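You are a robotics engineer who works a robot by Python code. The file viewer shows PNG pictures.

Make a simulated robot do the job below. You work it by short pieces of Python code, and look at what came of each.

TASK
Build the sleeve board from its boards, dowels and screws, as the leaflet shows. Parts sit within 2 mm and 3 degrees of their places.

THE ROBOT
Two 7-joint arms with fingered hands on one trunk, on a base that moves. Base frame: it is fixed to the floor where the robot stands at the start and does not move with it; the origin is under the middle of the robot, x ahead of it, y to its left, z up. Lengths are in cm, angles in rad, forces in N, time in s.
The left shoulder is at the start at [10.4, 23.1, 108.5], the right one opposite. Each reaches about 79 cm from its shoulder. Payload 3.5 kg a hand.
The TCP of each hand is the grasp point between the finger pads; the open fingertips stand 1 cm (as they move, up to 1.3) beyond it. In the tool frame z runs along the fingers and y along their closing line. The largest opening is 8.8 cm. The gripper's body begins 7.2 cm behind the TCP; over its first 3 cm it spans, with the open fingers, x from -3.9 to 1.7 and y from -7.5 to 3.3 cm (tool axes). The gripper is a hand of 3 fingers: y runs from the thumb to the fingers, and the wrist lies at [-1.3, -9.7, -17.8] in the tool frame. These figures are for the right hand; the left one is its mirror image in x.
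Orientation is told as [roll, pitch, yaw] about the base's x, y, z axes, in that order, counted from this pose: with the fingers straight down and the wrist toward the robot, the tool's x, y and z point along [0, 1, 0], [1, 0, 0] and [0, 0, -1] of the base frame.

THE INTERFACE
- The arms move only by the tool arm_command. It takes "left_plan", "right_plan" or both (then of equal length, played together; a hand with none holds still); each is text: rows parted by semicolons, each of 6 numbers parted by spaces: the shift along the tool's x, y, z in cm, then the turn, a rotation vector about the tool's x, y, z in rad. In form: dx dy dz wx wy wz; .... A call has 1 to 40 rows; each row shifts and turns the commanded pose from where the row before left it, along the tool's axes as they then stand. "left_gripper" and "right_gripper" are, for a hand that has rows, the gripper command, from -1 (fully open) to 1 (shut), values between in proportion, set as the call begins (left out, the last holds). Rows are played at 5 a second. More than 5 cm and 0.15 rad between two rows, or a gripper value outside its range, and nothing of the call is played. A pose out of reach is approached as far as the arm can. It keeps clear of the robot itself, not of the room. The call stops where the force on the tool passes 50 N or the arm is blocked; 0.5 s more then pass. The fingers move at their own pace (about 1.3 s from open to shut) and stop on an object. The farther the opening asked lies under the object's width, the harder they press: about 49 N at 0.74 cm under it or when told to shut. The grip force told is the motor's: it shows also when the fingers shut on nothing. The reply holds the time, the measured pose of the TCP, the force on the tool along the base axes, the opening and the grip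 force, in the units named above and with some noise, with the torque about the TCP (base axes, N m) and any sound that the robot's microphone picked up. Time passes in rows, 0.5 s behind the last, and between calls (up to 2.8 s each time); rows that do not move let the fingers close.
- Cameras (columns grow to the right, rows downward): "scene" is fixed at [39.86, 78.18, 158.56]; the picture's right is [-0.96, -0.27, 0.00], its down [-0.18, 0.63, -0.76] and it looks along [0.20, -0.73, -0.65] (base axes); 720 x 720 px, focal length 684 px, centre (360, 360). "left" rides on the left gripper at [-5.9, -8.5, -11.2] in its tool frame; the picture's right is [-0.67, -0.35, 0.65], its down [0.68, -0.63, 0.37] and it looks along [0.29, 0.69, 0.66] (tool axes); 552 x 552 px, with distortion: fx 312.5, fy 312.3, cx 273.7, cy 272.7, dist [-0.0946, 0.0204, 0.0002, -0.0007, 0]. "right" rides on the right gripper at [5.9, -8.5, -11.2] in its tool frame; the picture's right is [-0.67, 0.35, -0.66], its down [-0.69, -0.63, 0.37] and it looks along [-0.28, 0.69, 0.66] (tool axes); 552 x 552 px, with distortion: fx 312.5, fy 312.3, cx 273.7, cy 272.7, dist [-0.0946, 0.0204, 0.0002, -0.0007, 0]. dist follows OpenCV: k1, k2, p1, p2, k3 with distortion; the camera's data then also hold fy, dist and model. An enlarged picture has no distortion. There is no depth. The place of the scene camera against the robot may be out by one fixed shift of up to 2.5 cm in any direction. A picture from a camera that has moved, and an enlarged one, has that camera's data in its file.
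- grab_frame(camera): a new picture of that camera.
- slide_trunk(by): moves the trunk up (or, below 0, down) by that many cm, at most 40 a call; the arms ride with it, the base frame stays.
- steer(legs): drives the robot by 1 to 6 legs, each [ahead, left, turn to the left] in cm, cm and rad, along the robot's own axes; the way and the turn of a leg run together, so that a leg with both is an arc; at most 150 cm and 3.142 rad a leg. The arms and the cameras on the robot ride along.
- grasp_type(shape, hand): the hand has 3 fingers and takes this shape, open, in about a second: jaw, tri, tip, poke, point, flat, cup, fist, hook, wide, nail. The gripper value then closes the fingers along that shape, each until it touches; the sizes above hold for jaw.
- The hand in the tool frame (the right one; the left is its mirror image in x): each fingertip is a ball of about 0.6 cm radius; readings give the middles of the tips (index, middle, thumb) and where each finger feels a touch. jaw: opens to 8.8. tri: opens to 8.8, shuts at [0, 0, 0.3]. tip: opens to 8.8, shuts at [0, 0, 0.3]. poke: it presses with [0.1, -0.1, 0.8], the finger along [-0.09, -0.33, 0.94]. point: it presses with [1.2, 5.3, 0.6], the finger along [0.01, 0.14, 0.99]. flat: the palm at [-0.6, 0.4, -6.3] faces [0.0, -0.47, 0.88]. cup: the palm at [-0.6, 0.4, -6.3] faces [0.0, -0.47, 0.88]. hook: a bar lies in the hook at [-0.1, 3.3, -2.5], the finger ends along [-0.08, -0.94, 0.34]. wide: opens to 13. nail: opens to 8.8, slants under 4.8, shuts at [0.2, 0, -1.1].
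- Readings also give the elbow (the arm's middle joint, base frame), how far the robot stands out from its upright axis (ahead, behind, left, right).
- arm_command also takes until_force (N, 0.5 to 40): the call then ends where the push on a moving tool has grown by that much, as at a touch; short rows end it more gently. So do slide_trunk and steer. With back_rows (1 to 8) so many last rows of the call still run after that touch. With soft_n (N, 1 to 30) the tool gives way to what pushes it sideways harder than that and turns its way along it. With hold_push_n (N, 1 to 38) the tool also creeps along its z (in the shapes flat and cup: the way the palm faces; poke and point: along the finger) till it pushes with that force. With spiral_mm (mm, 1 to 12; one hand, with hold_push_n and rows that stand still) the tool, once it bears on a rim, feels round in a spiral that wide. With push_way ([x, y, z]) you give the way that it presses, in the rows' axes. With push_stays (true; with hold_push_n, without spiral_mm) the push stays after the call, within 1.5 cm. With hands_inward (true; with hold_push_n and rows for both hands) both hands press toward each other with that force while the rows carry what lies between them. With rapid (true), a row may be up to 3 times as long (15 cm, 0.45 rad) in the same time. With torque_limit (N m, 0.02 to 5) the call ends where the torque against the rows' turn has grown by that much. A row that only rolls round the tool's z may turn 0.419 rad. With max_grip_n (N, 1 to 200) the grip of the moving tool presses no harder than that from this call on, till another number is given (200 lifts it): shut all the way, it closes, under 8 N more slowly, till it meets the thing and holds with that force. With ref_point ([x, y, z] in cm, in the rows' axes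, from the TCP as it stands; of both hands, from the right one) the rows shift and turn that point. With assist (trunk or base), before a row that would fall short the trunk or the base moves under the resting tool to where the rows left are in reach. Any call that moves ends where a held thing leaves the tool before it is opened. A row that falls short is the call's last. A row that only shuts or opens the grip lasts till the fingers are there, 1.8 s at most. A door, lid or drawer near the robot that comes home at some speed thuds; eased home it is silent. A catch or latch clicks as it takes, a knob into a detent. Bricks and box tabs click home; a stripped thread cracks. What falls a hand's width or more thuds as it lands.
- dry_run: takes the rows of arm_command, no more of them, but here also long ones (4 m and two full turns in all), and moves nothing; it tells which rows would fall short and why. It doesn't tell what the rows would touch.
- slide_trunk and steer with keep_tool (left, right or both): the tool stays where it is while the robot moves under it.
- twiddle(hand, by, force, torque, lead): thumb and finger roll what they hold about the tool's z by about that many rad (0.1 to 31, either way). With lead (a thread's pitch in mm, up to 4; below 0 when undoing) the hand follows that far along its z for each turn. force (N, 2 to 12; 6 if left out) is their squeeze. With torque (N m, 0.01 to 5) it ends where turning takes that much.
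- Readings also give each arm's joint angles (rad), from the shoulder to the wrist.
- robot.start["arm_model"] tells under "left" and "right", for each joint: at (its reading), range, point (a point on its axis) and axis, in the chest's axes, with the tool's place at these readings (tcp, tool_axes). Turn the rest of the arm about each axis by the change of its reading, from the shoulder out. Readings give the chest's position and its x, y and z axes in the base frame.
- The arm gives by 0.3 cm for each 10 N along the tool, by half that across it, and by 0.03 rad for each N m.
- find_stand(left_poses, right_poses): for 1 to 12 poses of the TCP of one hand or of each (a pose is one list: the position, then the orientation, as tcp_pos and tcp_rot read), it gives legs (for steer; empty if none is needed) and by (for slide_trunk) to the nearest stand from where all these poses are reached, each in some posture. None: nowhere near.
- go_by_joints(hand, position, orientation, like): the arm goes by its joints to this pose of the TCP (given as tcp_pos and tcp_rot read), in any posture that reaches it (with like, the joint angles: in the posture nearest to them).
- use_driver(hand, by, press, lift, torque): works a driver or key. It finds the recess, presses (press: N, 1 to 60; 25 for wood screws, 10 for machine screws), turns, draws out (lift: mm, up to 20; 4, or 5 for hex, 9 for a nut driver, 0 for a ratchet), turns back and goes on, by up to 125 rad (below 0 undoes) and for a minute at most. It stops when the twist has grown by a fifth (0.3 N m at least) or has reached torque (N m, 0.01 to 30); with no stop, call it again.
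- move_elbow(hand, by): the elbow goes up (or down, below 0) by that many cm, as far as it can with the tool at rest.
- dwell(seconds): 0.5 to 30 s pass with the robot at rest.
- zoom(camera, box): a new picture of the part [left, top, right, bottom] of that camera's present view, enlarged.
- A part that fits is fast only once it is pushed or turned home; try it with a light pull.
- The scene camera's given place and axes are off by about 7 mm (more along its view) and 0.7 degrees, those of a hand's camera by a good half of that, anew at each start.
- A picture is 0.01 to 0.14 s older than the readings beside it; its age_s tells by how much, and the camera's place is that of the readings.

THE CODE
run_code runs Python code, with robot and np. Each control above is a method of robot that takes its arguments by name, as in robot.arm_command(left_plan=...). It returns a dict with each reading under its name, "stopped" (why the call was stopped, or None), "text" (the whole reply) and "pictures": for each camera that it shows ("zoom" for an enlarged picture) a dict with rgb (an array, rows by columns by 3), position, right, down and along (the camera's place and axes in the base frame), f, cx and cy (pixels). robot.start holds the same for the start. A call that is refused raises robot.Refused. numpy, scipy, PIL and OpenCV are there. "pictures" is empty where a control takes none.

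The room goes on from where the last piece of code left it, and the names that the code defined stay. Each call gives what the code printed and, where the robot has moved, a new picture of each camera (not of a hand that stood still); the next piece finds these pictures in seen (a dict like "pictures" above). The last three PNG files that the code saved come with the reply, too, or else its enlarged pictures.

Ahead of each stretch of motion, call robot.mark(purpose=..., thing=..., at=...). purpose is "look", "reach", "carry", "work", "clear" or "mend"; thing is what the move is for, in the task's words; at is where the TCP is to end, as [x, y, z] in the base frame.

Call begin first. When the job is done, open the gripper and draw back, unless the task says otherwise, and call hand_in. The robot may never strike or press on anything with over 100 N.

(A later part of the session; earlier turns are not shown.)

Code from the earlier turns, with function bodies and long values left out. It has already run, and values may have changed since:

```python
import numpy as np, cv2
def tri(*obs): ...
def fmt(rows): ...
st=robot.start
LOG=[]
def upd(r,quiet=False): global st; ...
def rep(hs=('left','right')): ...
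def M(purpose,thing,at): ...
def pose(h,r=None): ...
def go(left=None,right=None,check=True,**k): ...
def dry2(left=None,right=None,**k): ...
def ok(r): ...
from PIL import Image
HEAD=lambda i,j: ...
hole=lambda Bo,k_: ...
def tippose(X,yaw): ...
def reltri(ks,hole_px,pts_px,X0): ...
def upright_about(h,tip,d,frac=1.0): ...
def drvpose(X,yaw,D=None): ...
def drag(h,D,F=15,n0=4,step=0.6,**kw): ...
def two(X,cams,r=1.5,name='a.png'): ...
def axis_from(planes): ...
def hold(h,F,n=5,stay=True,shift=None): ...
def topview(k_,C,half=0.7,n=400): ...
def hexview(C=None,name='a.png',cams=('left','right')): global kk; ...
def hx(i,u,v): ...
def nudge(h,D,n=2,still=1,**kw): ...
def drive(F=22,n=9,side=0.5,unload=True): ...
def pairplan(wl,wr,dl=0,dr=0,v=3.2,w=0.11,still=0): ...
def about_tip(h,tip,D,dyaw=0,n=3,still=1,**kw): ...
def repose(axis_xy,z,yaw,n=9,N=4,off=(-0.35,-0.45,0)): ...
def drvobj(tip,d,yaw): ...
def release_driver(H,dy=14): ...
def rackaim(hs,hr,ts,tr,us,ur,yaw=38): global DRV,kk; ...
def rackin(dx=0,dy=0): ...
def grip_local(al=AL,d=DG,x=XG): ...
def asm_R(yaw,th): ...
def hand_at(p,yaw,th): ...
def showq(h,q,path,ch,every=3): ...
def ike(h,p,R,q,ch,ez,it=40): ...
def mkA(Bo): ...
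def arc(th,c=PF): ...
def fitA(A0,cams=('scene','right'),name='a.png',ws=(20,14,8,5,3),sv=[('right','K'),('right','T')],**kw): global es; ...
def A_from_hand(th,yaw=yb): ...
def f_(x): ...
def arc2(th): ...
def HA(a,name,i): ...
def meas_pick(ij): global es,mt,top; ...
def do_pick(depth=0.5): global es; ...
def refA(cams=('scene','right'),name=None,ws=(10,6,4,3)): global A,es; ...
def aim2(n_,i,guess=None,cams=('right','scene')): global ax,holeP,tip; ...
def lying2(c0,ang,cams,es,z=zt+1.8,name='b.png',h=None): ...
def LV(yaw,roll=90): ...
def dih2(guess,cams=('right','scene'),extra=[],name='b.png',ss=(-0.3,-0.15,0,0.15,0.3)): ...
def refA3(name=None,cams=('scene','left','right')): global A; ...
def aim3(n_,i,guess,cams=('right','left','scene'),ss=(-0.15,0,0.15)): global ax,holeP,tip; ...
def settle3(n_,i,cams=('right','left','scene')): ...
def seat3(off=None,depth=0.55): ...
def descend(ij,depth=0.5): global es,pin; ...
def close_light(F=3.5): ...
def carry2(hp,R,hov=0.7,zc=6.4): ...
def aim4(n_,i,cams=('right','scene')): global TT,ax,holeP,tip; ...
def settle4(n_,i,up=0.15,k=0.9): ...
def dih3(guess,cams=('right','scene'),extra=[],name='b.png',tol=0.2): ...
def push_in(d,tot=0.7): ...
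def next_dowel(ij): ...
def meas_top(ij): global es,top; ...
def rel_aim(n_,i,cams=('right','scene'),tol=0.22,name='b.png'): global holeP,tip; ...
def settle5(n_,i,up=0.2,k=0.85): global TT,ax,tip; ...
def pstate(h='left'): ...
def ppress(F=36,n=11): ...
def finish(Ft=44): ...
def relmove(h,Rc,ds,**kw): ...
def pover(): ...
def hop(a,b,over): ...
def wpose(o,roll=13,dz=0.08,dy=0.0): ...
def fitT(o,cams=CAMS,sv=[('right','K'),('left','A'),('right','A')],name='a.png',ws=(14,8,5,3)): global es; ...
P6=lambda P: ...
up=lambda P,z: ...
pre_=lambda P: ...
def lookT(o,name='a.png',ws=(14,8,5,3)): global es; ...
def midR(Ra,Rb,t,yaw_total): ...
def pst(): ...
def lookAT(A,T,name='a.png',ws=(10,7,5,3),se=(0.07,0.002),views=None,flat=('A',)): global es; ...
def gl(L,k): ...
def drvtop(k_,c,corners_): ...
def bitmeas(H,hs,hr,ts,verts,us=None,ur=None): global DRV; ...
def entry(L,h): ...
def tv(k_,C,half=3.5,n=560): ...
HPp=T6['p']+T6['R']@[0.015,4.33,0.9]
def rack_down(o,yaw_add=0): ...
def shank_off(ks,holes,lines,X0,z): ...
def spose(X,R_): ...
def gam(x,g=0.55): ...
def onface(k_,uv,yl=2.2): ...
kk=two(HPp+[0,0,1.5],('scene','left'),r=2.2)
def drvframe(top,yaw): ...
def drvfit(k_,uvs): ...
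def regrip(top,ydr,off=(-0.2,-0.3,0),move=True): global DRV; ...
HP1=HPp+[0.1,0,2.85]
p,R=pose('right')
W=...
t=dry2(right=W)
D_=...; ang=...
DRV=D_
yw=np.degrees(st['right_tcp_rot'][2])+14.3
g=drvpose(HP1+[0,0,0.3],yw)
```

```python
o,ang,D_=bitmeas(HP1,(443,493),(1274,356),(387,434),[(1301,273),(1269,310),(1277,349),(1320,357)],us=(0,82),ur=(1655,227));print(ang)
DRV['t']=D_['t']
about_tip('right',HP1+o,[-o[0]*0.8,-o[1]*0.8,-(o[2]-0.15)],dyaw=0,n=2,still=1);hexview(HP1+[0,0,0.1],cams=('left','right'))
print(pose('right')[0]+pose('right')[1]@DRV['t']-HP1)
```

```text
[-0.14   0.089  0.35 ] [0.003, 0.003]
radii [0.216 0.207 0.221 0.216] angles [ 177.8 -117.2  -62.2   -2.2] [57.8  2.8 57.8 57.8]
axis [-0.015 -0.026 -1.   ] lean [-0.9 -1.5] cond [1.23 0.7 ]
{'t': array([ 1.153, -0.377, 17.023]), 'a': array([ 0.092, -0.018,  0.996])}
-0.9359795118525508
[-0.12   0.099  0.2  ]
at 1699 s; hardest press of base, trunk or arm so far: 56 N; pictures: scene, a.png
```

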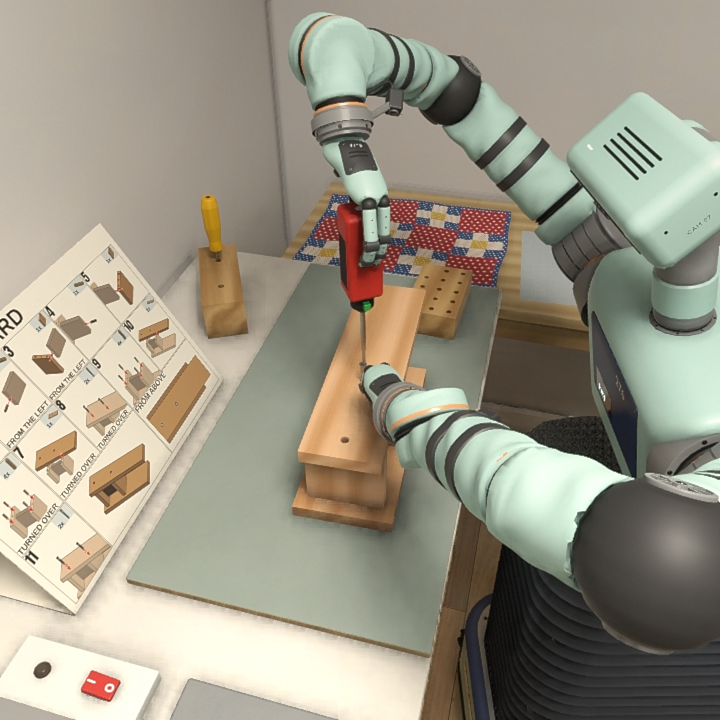

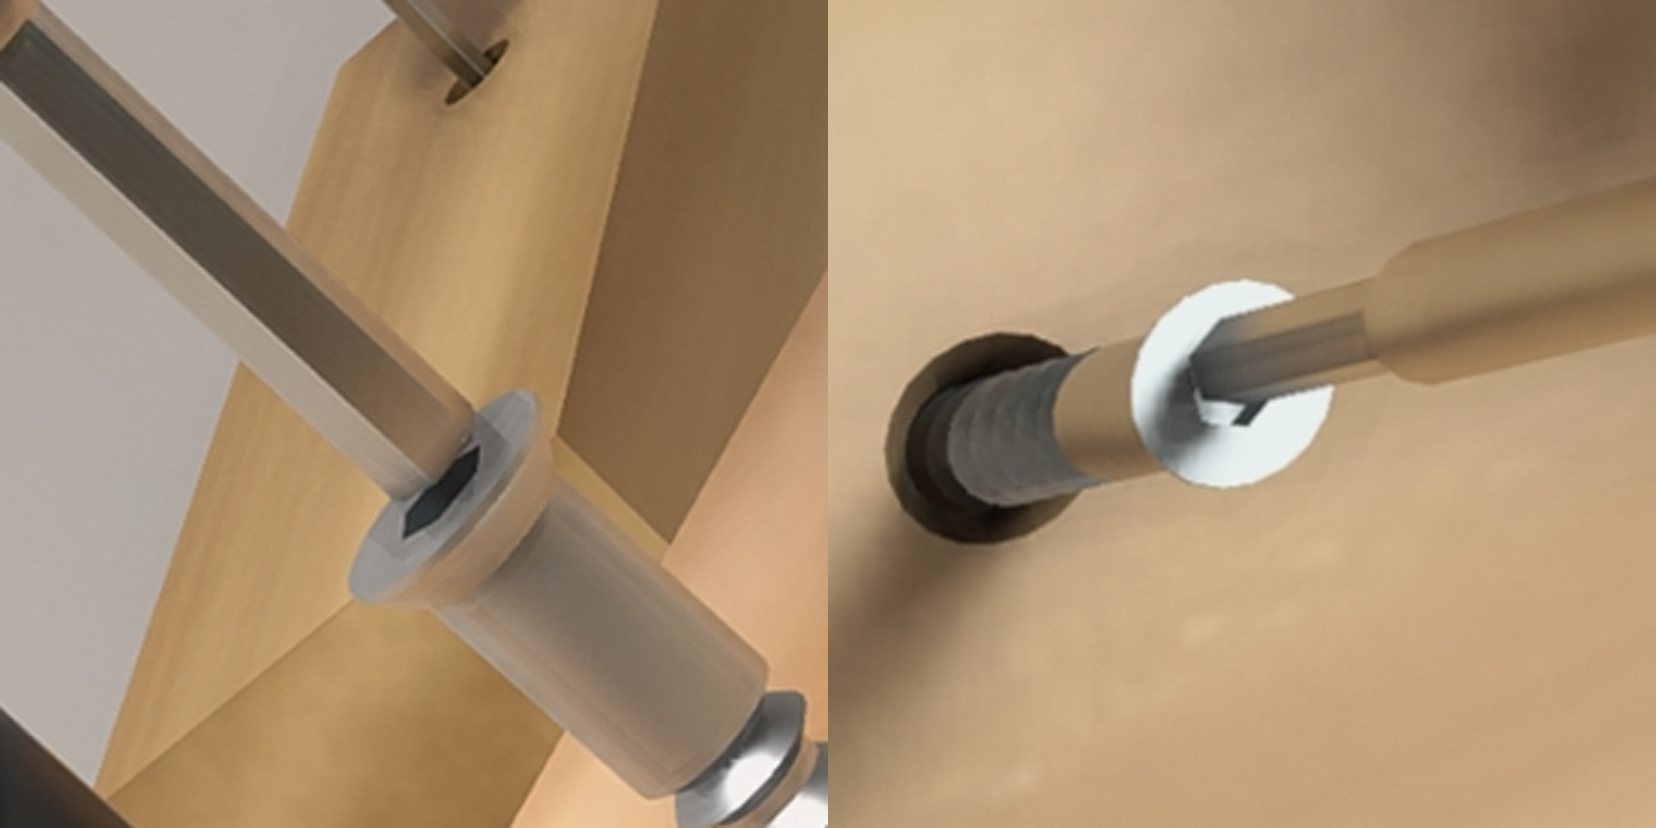

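```python
o,ang,D_=bitmeas(HP1,(443,493),(1232,383),(433,453),[(1222,321),(1190,358),(1200,397),(1243,404)]);print(ang)
Image.fromarray(topview(kk[0],HP1+[0,0.1,0.1],0.9,450)).save('b.png')
```

```text
[-0.099 -0.027  0.148] [0.002, 0.002]
radii [0.213 0.209 0.217 0.213] angles [ 179.2 -116.4  -60.7   -0.8] [59.2  3.6 59.3 59.2]
{'t': array([ 1.21 , -0.494, 17.07 ]), 'a': array([0.068, 0.   , 0.998])}
0.3274883605643835
at 1699 s; hardest press of base, trunk or arm so far: 56 N; pictures: b.png
```

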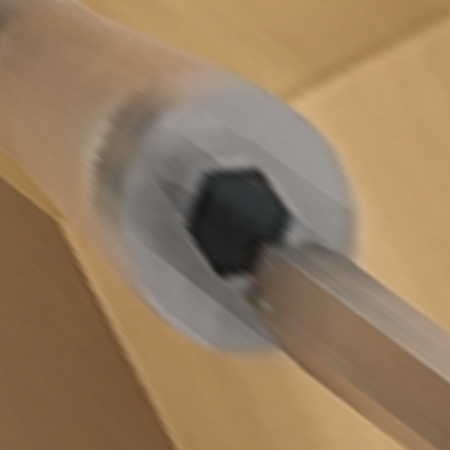

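```python
DRV['t']=D_['t']
about_tip('right',HP1+o,[0.085,0.02,-0.02],dyaw=3,n=2,still=1);hexview(HP1+[0,0,0.1],cams=('left','right'))
```

```text
at 1700 s; hardest press of base, trunk or arm so far: 56 N; pictures: scene, a.png
```

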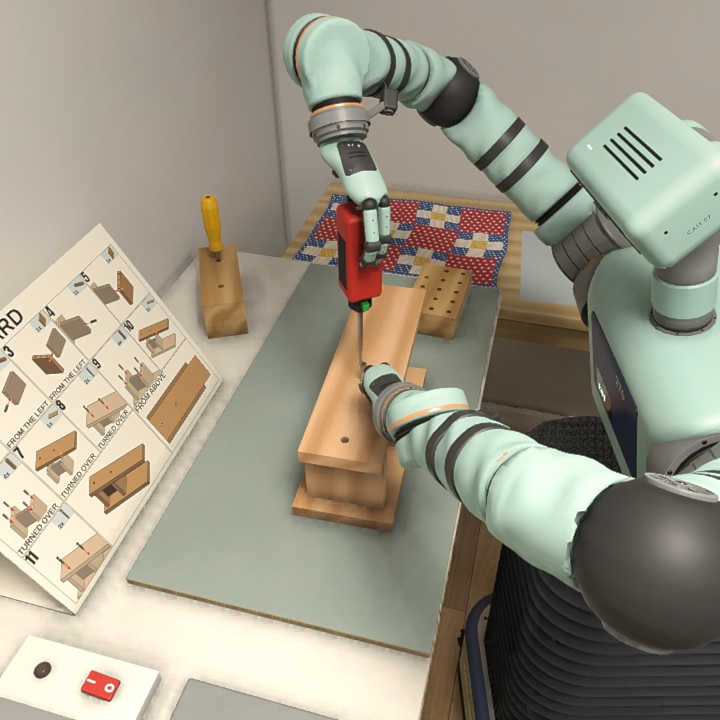

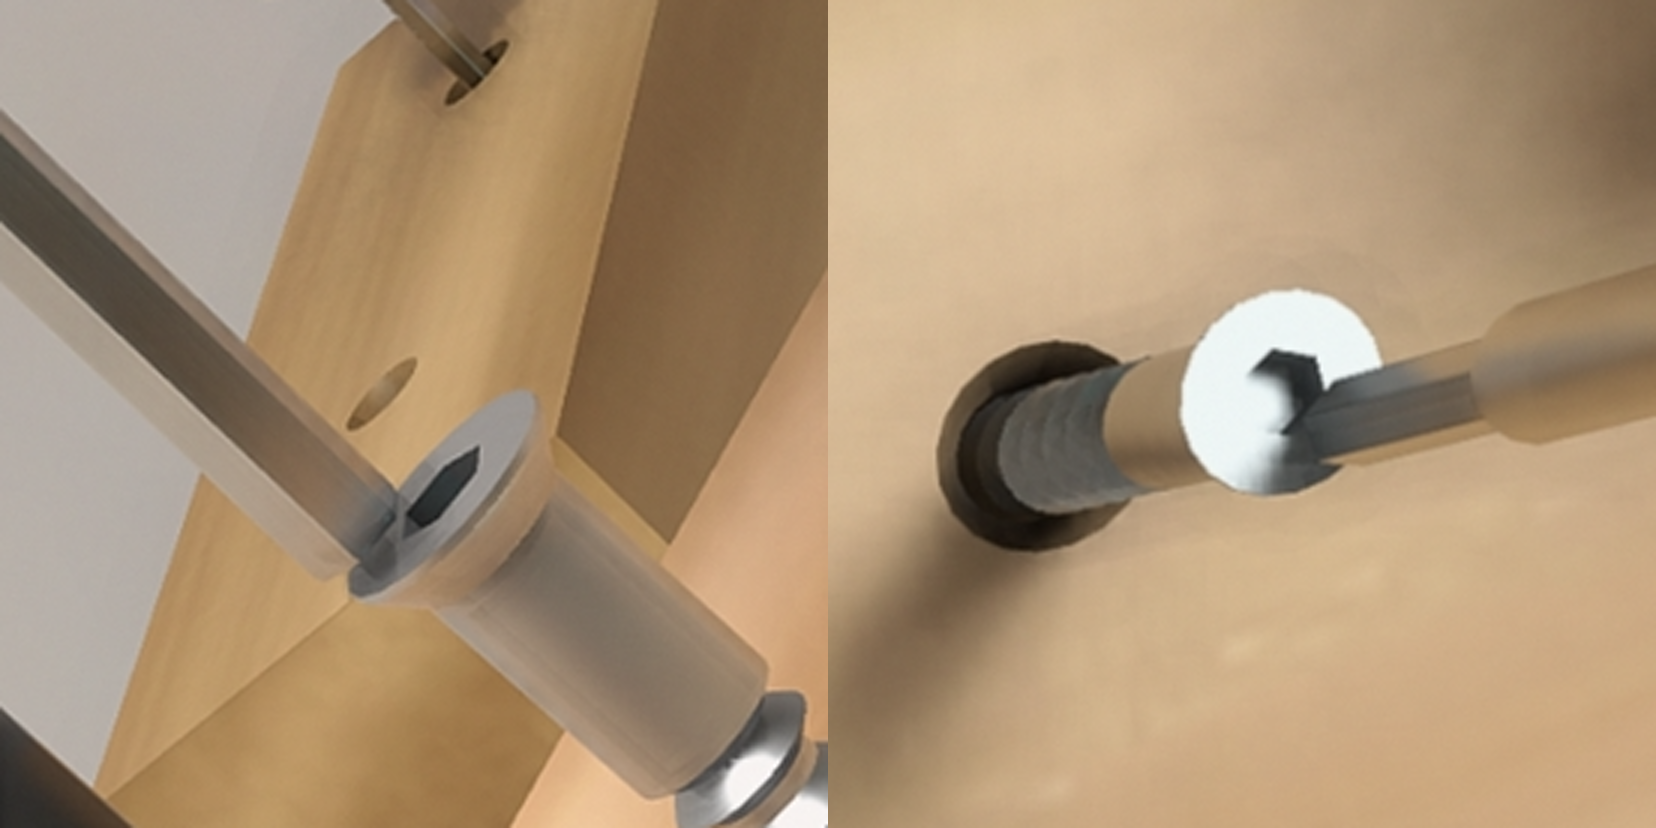

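```python
o,ang,D_=bitmeas(HP1,(441,493),(1282,392),(362,535),[(1335,385),(1301,421),(1313,459),(1355,465)]);print(ang)
for L in LOG[-4:]: print(L['clock'],L['right_tcp_pos'],L['right_tcp_rot'],L['right_joint angles'],L['chest position'] if 'chest position' in L else None)
print(pose('right')[0]+pose('right')[1]@DRV['t']-HP1)
```

```text
[0.245 0.218 0.092] [0.008, 0.008]
radii [0.206 0.219 0.216 0.206] angles [-178.1 -112.9  -58.3    1.9] [1.9 7.1 1.7 1.9]
{'t': array([ 0.866, -0.391, 17.121]), 'a': array([0.068, 0.   , 0.998])}
3.096512496525781
1696.9 [55.73, 14.49, 121.02] [-0.025, -0.02, 1.919] [2.421, 1.1, -1.412, 1.513, -1.059, 1.614, 2.07] [16.44, 8.96, 106.75]
1698.5 [55.66, 15.15, 120.02] [-0.065, -0.005, 2.171] [2.377, 1.038, -1.382, 1.454, -1.054, 1.719, 1.782] [16.45, 8.96, 106.75]
1699.4 [55.68, 15.16, 119.87] [-0.065, -0.005, 2.171] [2.374, 1.042, -1.382, 1.459, -1.054, 1.716, 1.782] [16.45, 8.95, 106.75]
1700.1 [55.75, 15.16, 119.84] [-0.065, -0.001, 2.222] [2.368, 1.025, -1.382, 1.435, -1.058, 1.756, 1.712] [16.46, 8.96, 106.75]
[ 0.032 -0.073  0.12 ]
at 1700 s; hardest press of base, trunk or arm so far: 56 N; pictures: none, as the robot has not moved
```

```python
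DRV['t']=D_['t']
nudge('right',[-0.18,-0.16,0.04],n=2,still=1);hexview(HP1+[0,0,0.1],cams=('left','right'))
```

```text
at 1701 s; hardest press of base, trunk or arm so far: 56 N; pictures: scene, a.png
```

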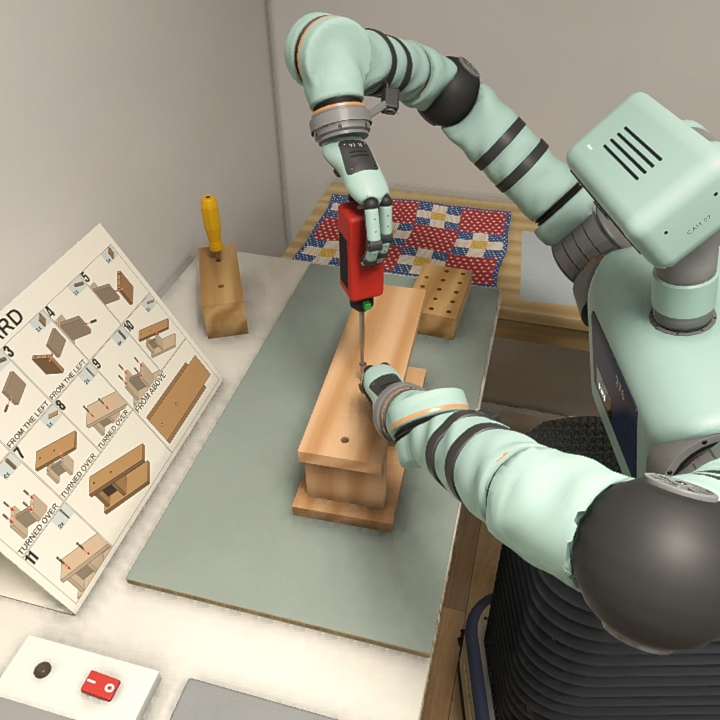

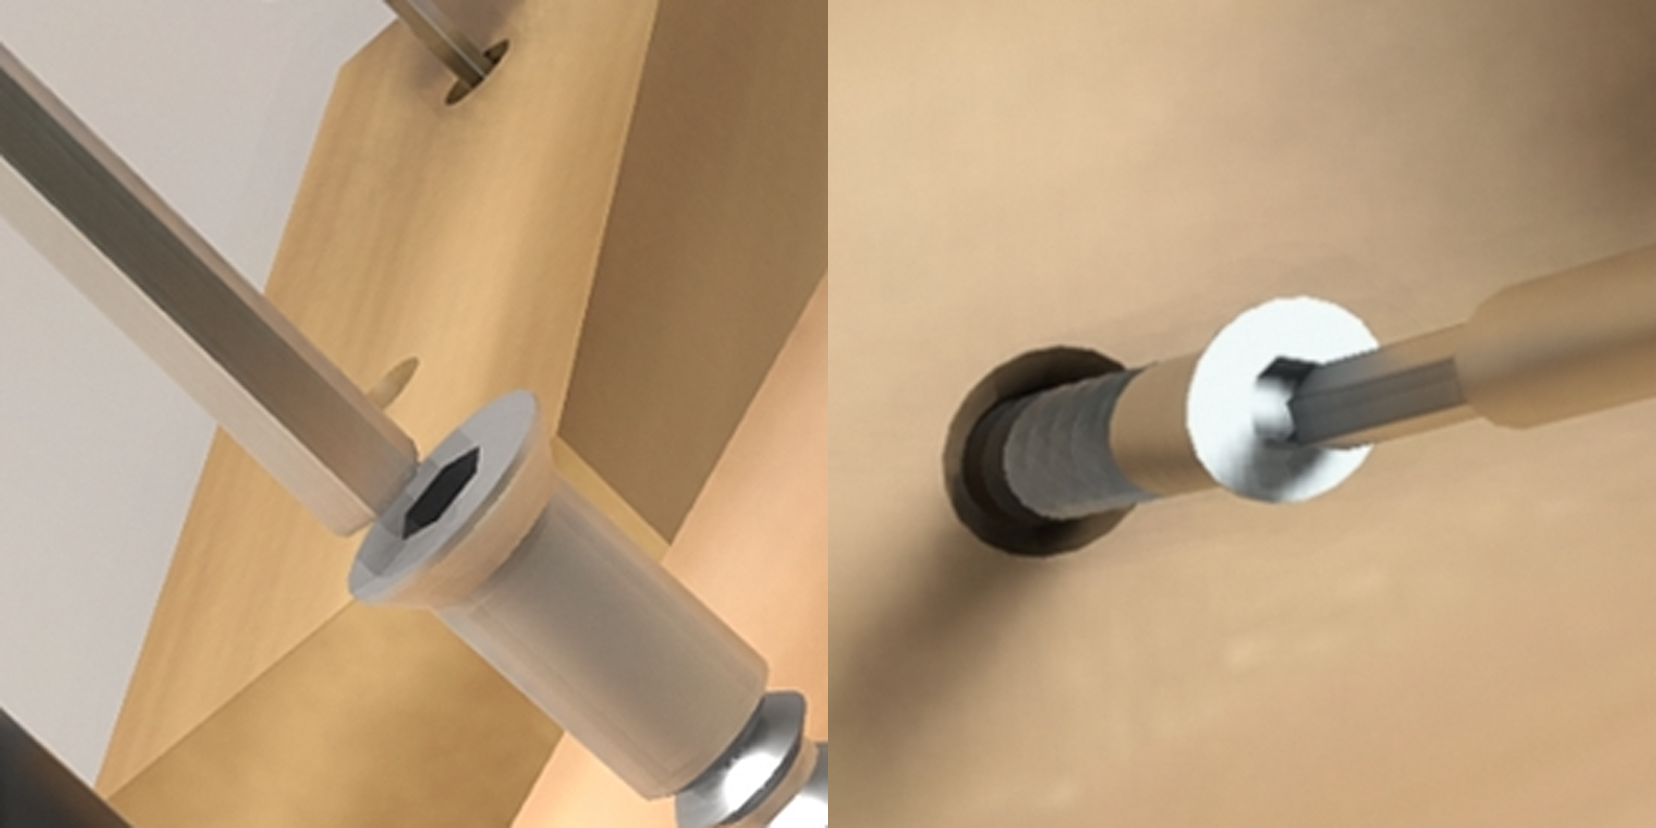

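```python
o,ang,D_=bitmeas(HP1,(441,493),(1288,399),(378,486),[(1319,367),(1286,403),(1296,443),(1340,448)]);print(ang)
nudge('right',[-o[0]*0.9,-o[1]*0.9,-(o[2]-0.10)],n=2,still=1);hexview(HP1+[0,0,0.1],cams=('left','right'))
```

```text
[0.097 0.11  0.189] [0.004, 0.004]
radii [0.209 0.217 0.225 0.209] angles [-177.6 -113.6  -58.4    2.4] [2.4 6.4 1.6 2.4]
{'t': array([ 0.822, -0.45 , 17.035]), 'a': array([0.068, 0.   , 0.998])}
3.1931349378101657
at 1702 s; hardest press of base, trunk or arm so far: 56 N; pictures: scene, a.png
```

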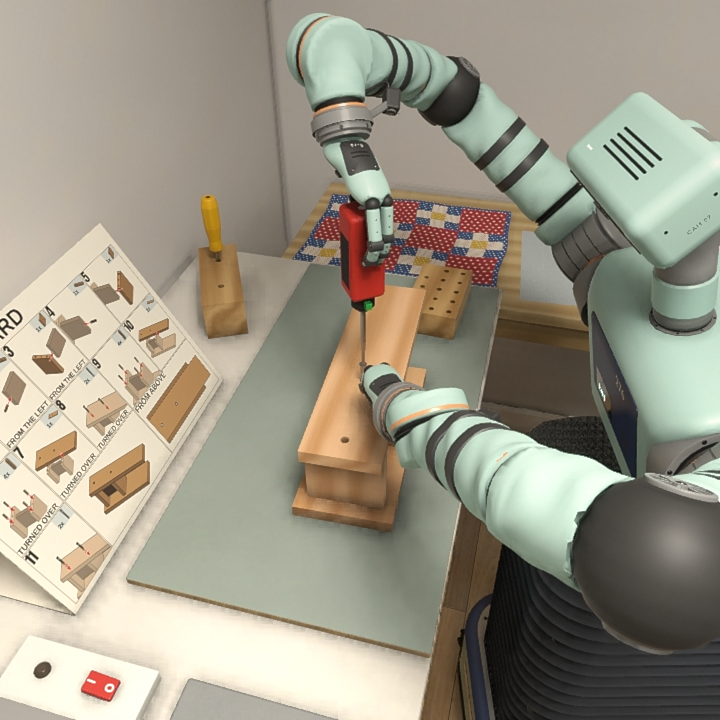

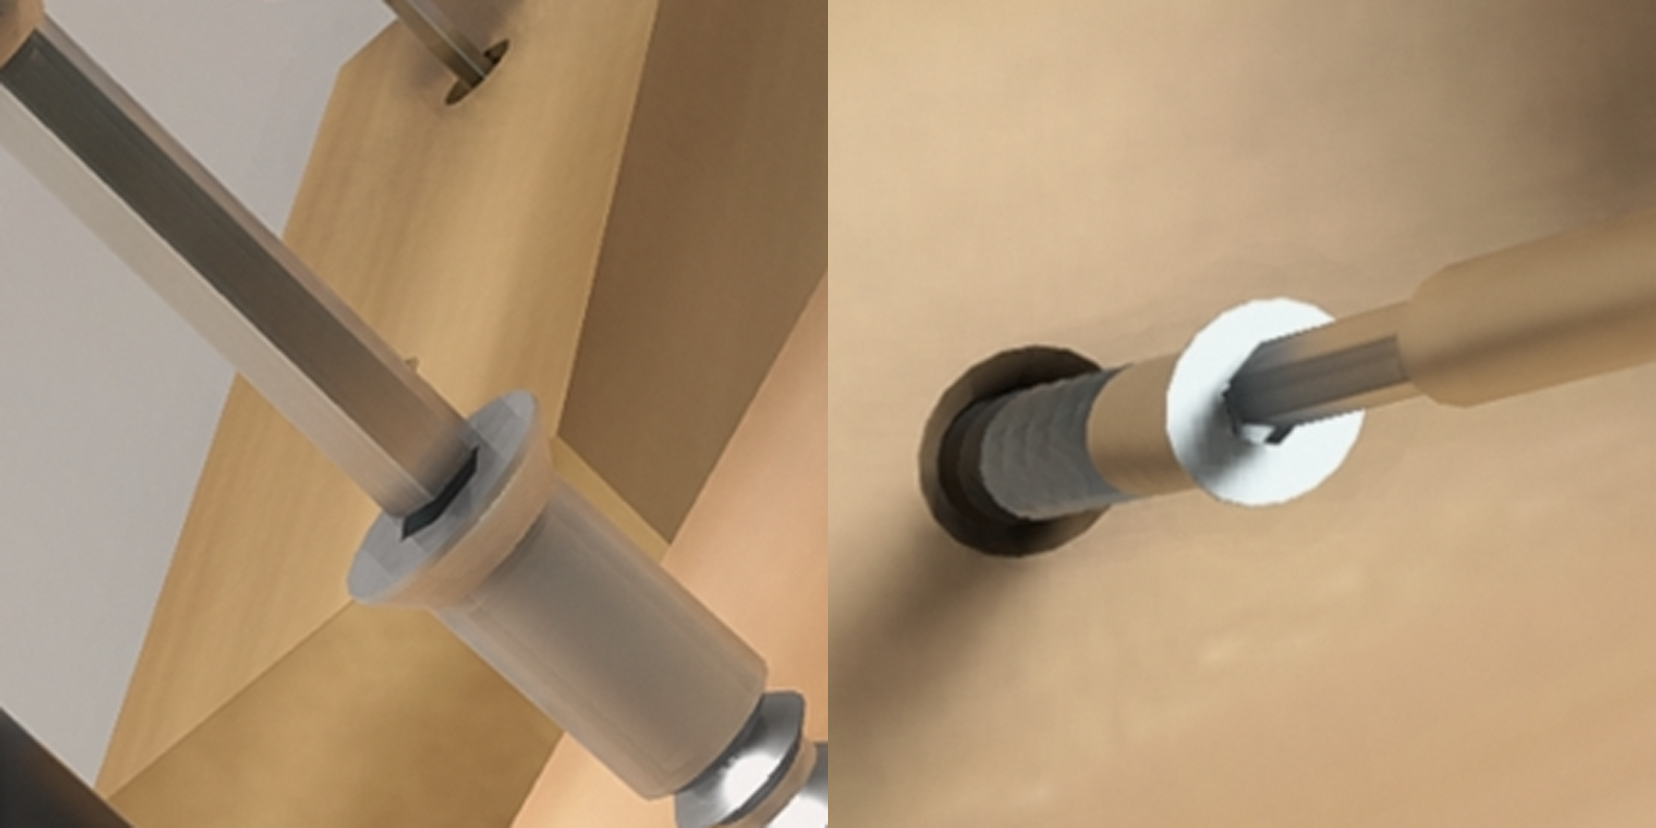

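```python
o,ang,D_=bitmeas(HP1,(440,493),(1266,402),(433,470),[(1262,343),(1229,381),(1239,420),(1283,426)]);print(ang)
DRV['t']=D_['t']
M('work','screw',pose('right')[0]-[0,0,0.4])
R_=pose('right')[1];rows=[np.r_[R_.T@np.array([-o[0]*0.6,-o[1]*0.6,-0.03]),0,0,0]]+[np.r_[R_.T@np.array([0,0,-0.08]),0,0,0]]*8
r=ok(upd(robot.arm_command(right_plan=fmt(rows),until_force=3.5),True));rep(('right',));print(pose('right')[0]+pose('right')[1]@DRV['t']-HP1)
hexview(HP1+[0,0,0.1],cams=('left','right'))
```

```text
[-0.077  0.008  0.098] [0.002, 0.002]
radii [0.214 0.216 0.226 0.214] angles [-177.9 -112.2  -58.3    2.1] [2.1 7.8 1.7 2.1]
{'t': array([ 0.924, -0.283, 17.2  ]), 'a': array([0.068, 0.   , 0.998])}
3.36746157596868
t 1704.1 stopped: stopped in row 9 (right hand): the force on the tool changed by as much as was asked; the commanded pose now lies on the row's line, as far along as the tool got
  right [55.43, 14.93, 119.41] [ -3.7  -0.1 127.1] F [1.2, 0.7, -3.7] M [-0.02, -0.01, -0.01] w 3.26 gf 18.3 elb [52.26, -18.02, 126.47] q [ 2.36  1.04 -1.38  1.47 -1.05  1.74  1.73]
  | left_touch: [[0.01, 0.6, 0.79], -, -]
  | right_touch: [[0.52, 1.92, 0.31], [-0.96, 1.97, 0.3], [-0.07, -2.34, 0.16]]
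  | right joints allow a turn about the tool's z of: [0.873, -0.873]
  | hardest press of base, trunk or arm so far: 56 N
  | stops so far: 6, the hardest at 54 N
  | stopped in row 9 (right hand): the force on the tool changed by as much as was asked; the commanded pose now lies on the row's line, as far along as the tool got
[-0.196  0.031 -0.421]
at 1704 s; hardest press of base, trunk or arm so far: 56 N; pictures: scene, right, a.png
```

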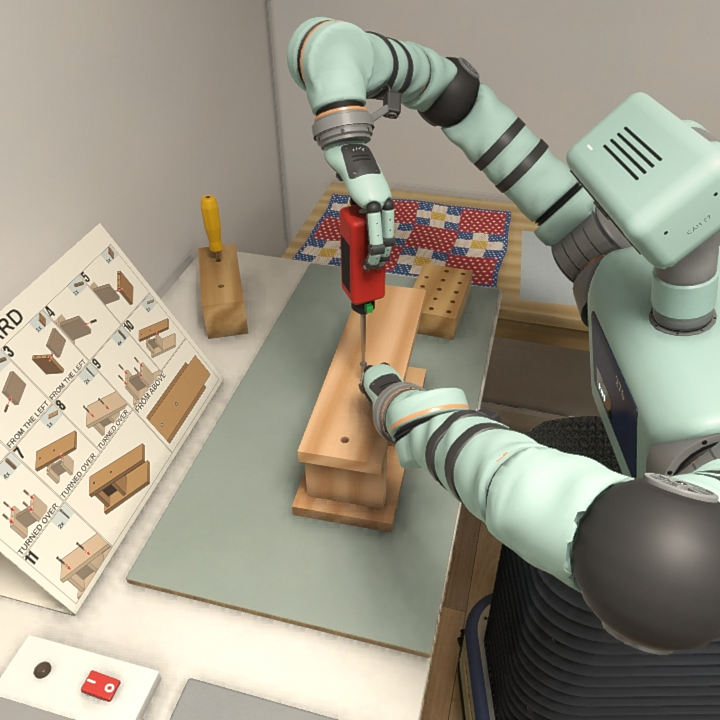

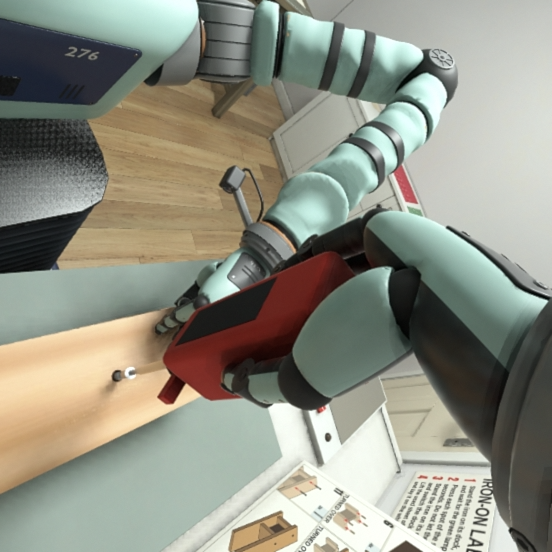

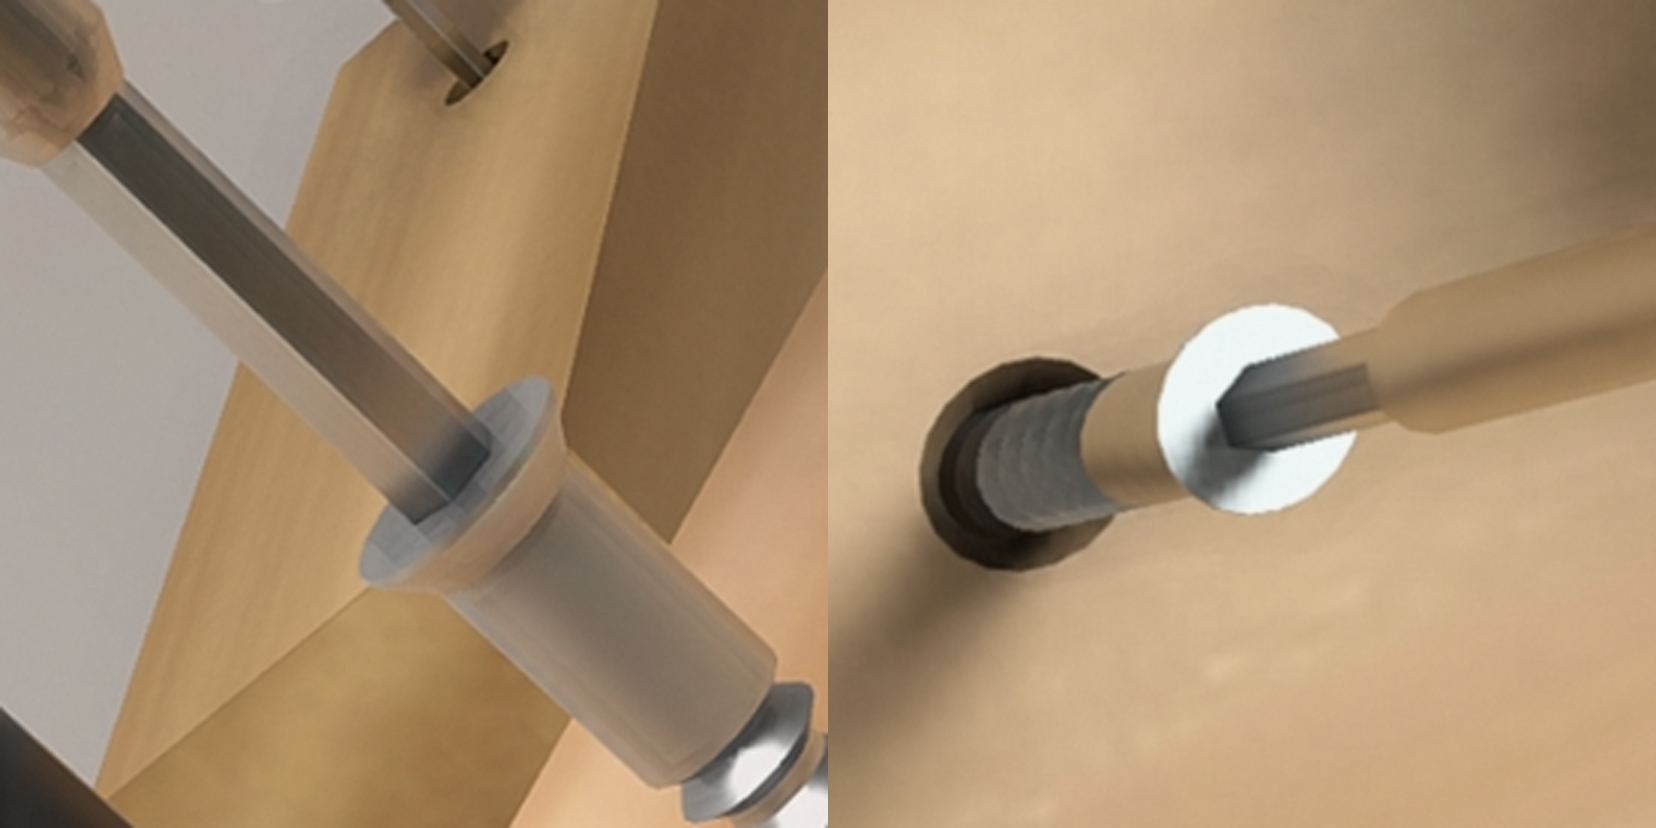

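```python
d=axis_from([(kk[0],hx(0,452,478),hx(0,80,128)),(kk[1],hx(1,1258,408),hx(1,1655,301))]);print(st['right_fingertips'])
R_=pose('right')[1]
corr_=np.r_[d[:2]*17*0.7,0] if np.abs(d[:2]).max()>0.015 else np.zeros(3);print(corr_)
rows=[np.r_[R_.T@(np.array([0,0,-0.16])+corr_/2),0,0,0],np.r_[R_.T@(corr_/2),0,0,0]]
r=ok(upd(robot.arm_command(right_plan=fmt(rows),right_gripper=1,max_grip_n=36),True));rep(('right',));print(st['right_fingertips'])
hexview(HP1+[0,0,0.1],cams=('left','right'))
```

```text
axis [ 0.    -0.018 -1.   ] lean [ 0.  -1.1] cond [1.25 0.66]
[[0.54, 2.24, 0.32], [-0.94, 2.18, 0.27], [0.05, -2.65, 0.22]]
[ 0.003 -0.218  0.   ]
t 1705.0 stopped: None
  right [55.4, 14.81, 119.6] [ -3.7  -0.2 127.1] F [0.2, 0.4, 2.1] M [-0.01, 0.03, 0.02] w 2.58 gf 35.6 elb [52.46, -18.07, 126.47] q [ 2.36  1.04 -1.38  1.47 -1.05  1.74  1.73]
  | left_touch: [[-0.07, 0.58, 0.81], -, -]
  | right_touch: [[0.58, 1.79, 0.33], [-0.82, 1.85, 0.34], [0.0, -2.4, 0.32]]
  | right joints allow a turn about the tool's z of: [0.873, -0.873]
  | hardest press of base, trunk or arm so far: 56 N
  | stops so far: 6, the hardest at 54 N
[[0.61, 2.08, 0.35], [-0.76, 2.19, 0.31], [0.01, -2.67, 0.36]]
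at 1705 s; hardest press of base, trunk or arm so far: 56 N; pictures: scene, right, a.png
```

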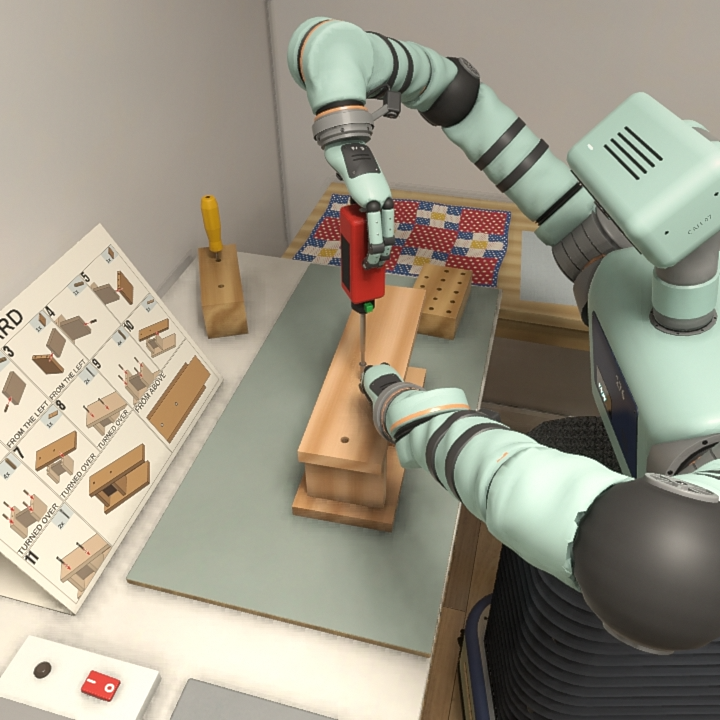

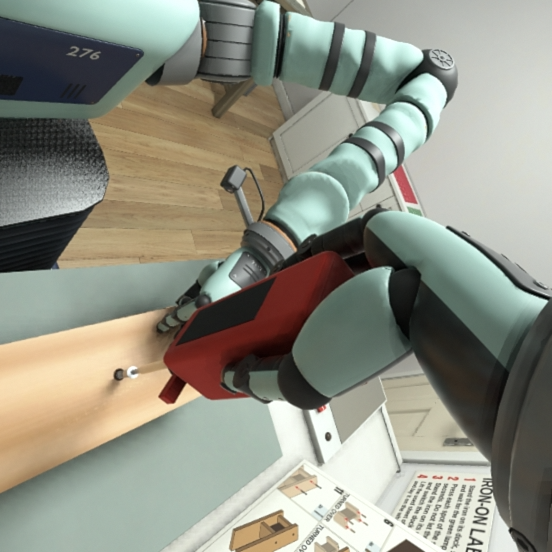

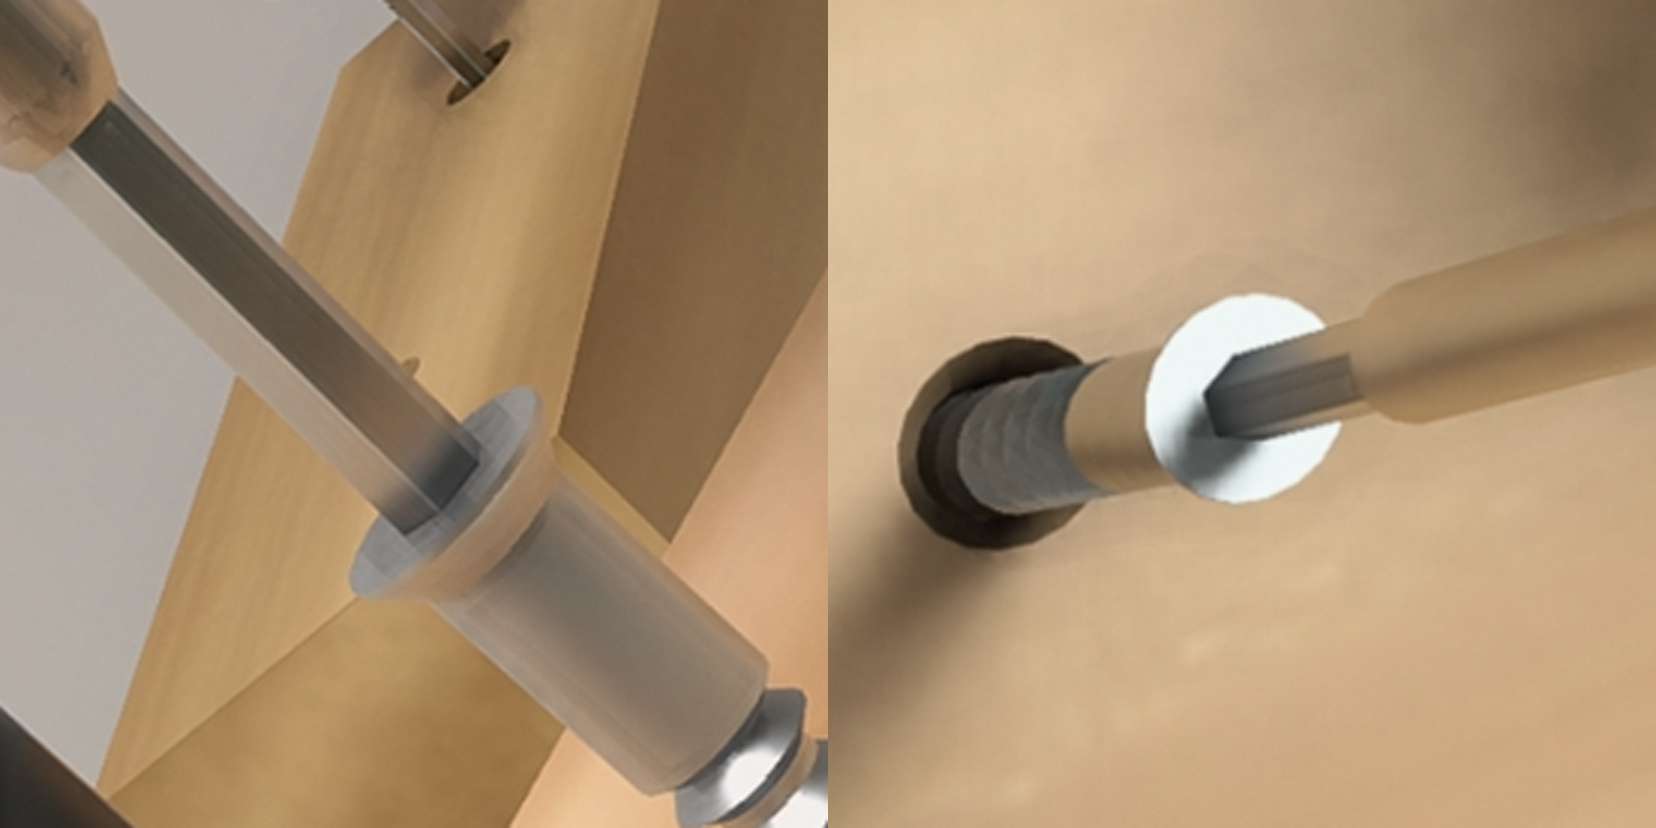

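```python
M('work','screw',pose('right')[0]-[0,0,3.4])
drive(27,18,0.5)
kk=two(HPp+[0,0,2.0],('left','right'),r=2.5)
```

```text
1709.1 None [54.6, 14.39, 116.93] [ -3.   -1.3 128.8] F [-3.9, 1.6, 12.0] M [0.19, 0.71, 0.52] [[0.5, 1.55, 0.2], [-0.53, 2.47, 0.28], [-2.27, -2.16, -0.21]] | L [52.24, 20.45, 100.25] [-1.2, 2.2, 31.5] []
1710.0 None [54.94, 14.39, 116.89] [ -2.6  -1.3 128.9] F [-4.2, 0.9, -4.5] M [0.16, 0.76, 0.94] [[0.58, 1.67, 0.26], [-0.73, 2.48, 0.44], [-1.98, -2.3, -0.24]] | L [52.49, 20.22, 100.21] [-2.7, 0.6, 31.6] []
at 1712 s; hardest press of base, trunk or arm so far: 56 N; pictures: scene, right, a.png
```

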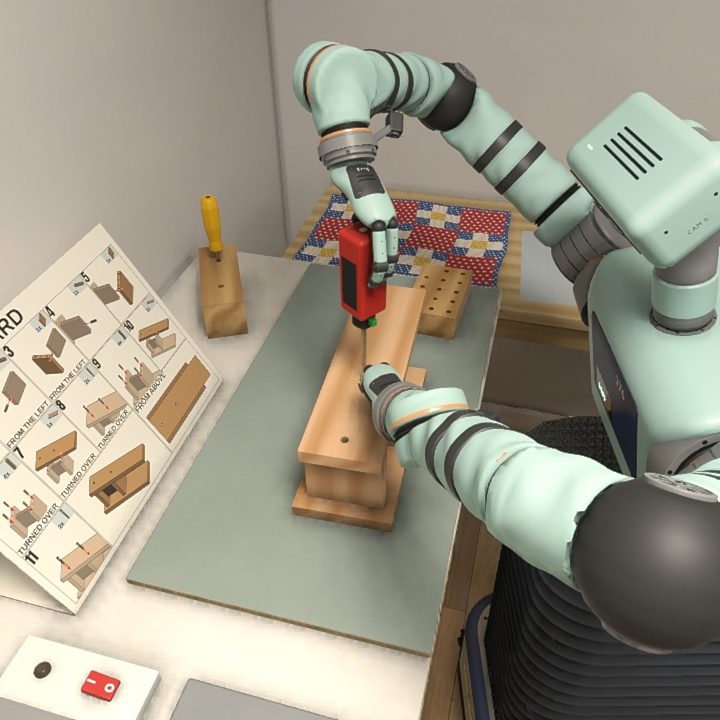

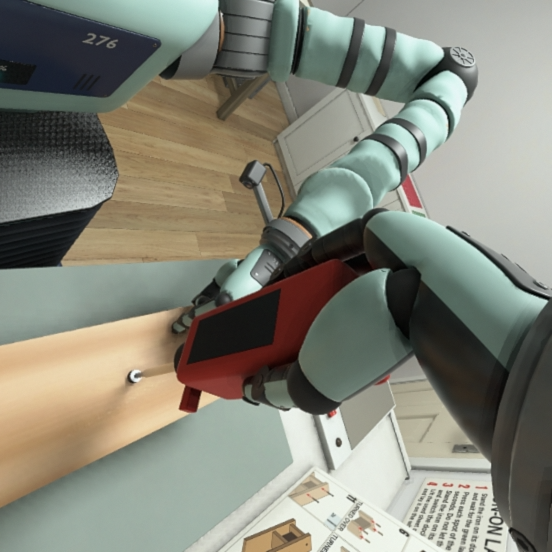

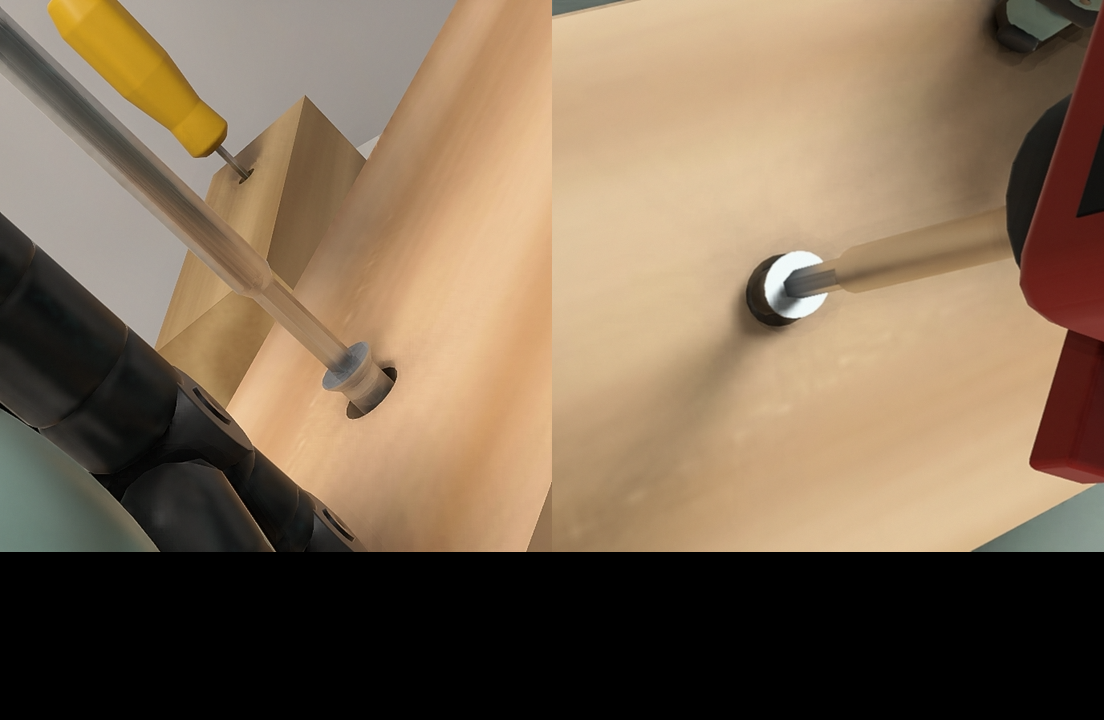

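```python
drive(27,13,0.1)
kk=two(HPp+[0,0,0.8],('left','right'),r=1.2)
```

```text
1714.7 None [54.39, 14.28, 116.14] [ -2.9  -1.5 129. ] F [-6.0, -1.0, 22.1] M [0.23, 1.03, 1.09] [[0.49, 1.52, 0.25], [-0.52, 2.64, 0.43], [-2.83, -1.92, -0.49]] | L [52.31, 20.27, 100.25] [0.7, 5.1, 32.9] []
1715.7 None [54.67, 14.28, 116.28] [ -2.7  -1.3 128.5] F [-6.2, 0.6, 1.5] M [0.14, 0.95, 0.92] [[0.47, 1.59, 0.2], [-0.56, 2.58, 0.35], [-2.61, -1.96, -0.41]] | L [52.37, 20.25, 100.24] [0.7, 2.8, 32.5] []
at 1716 s; hardest press of base, trunk or arm so far: 56 N; pictures: scene, right, a.png
```

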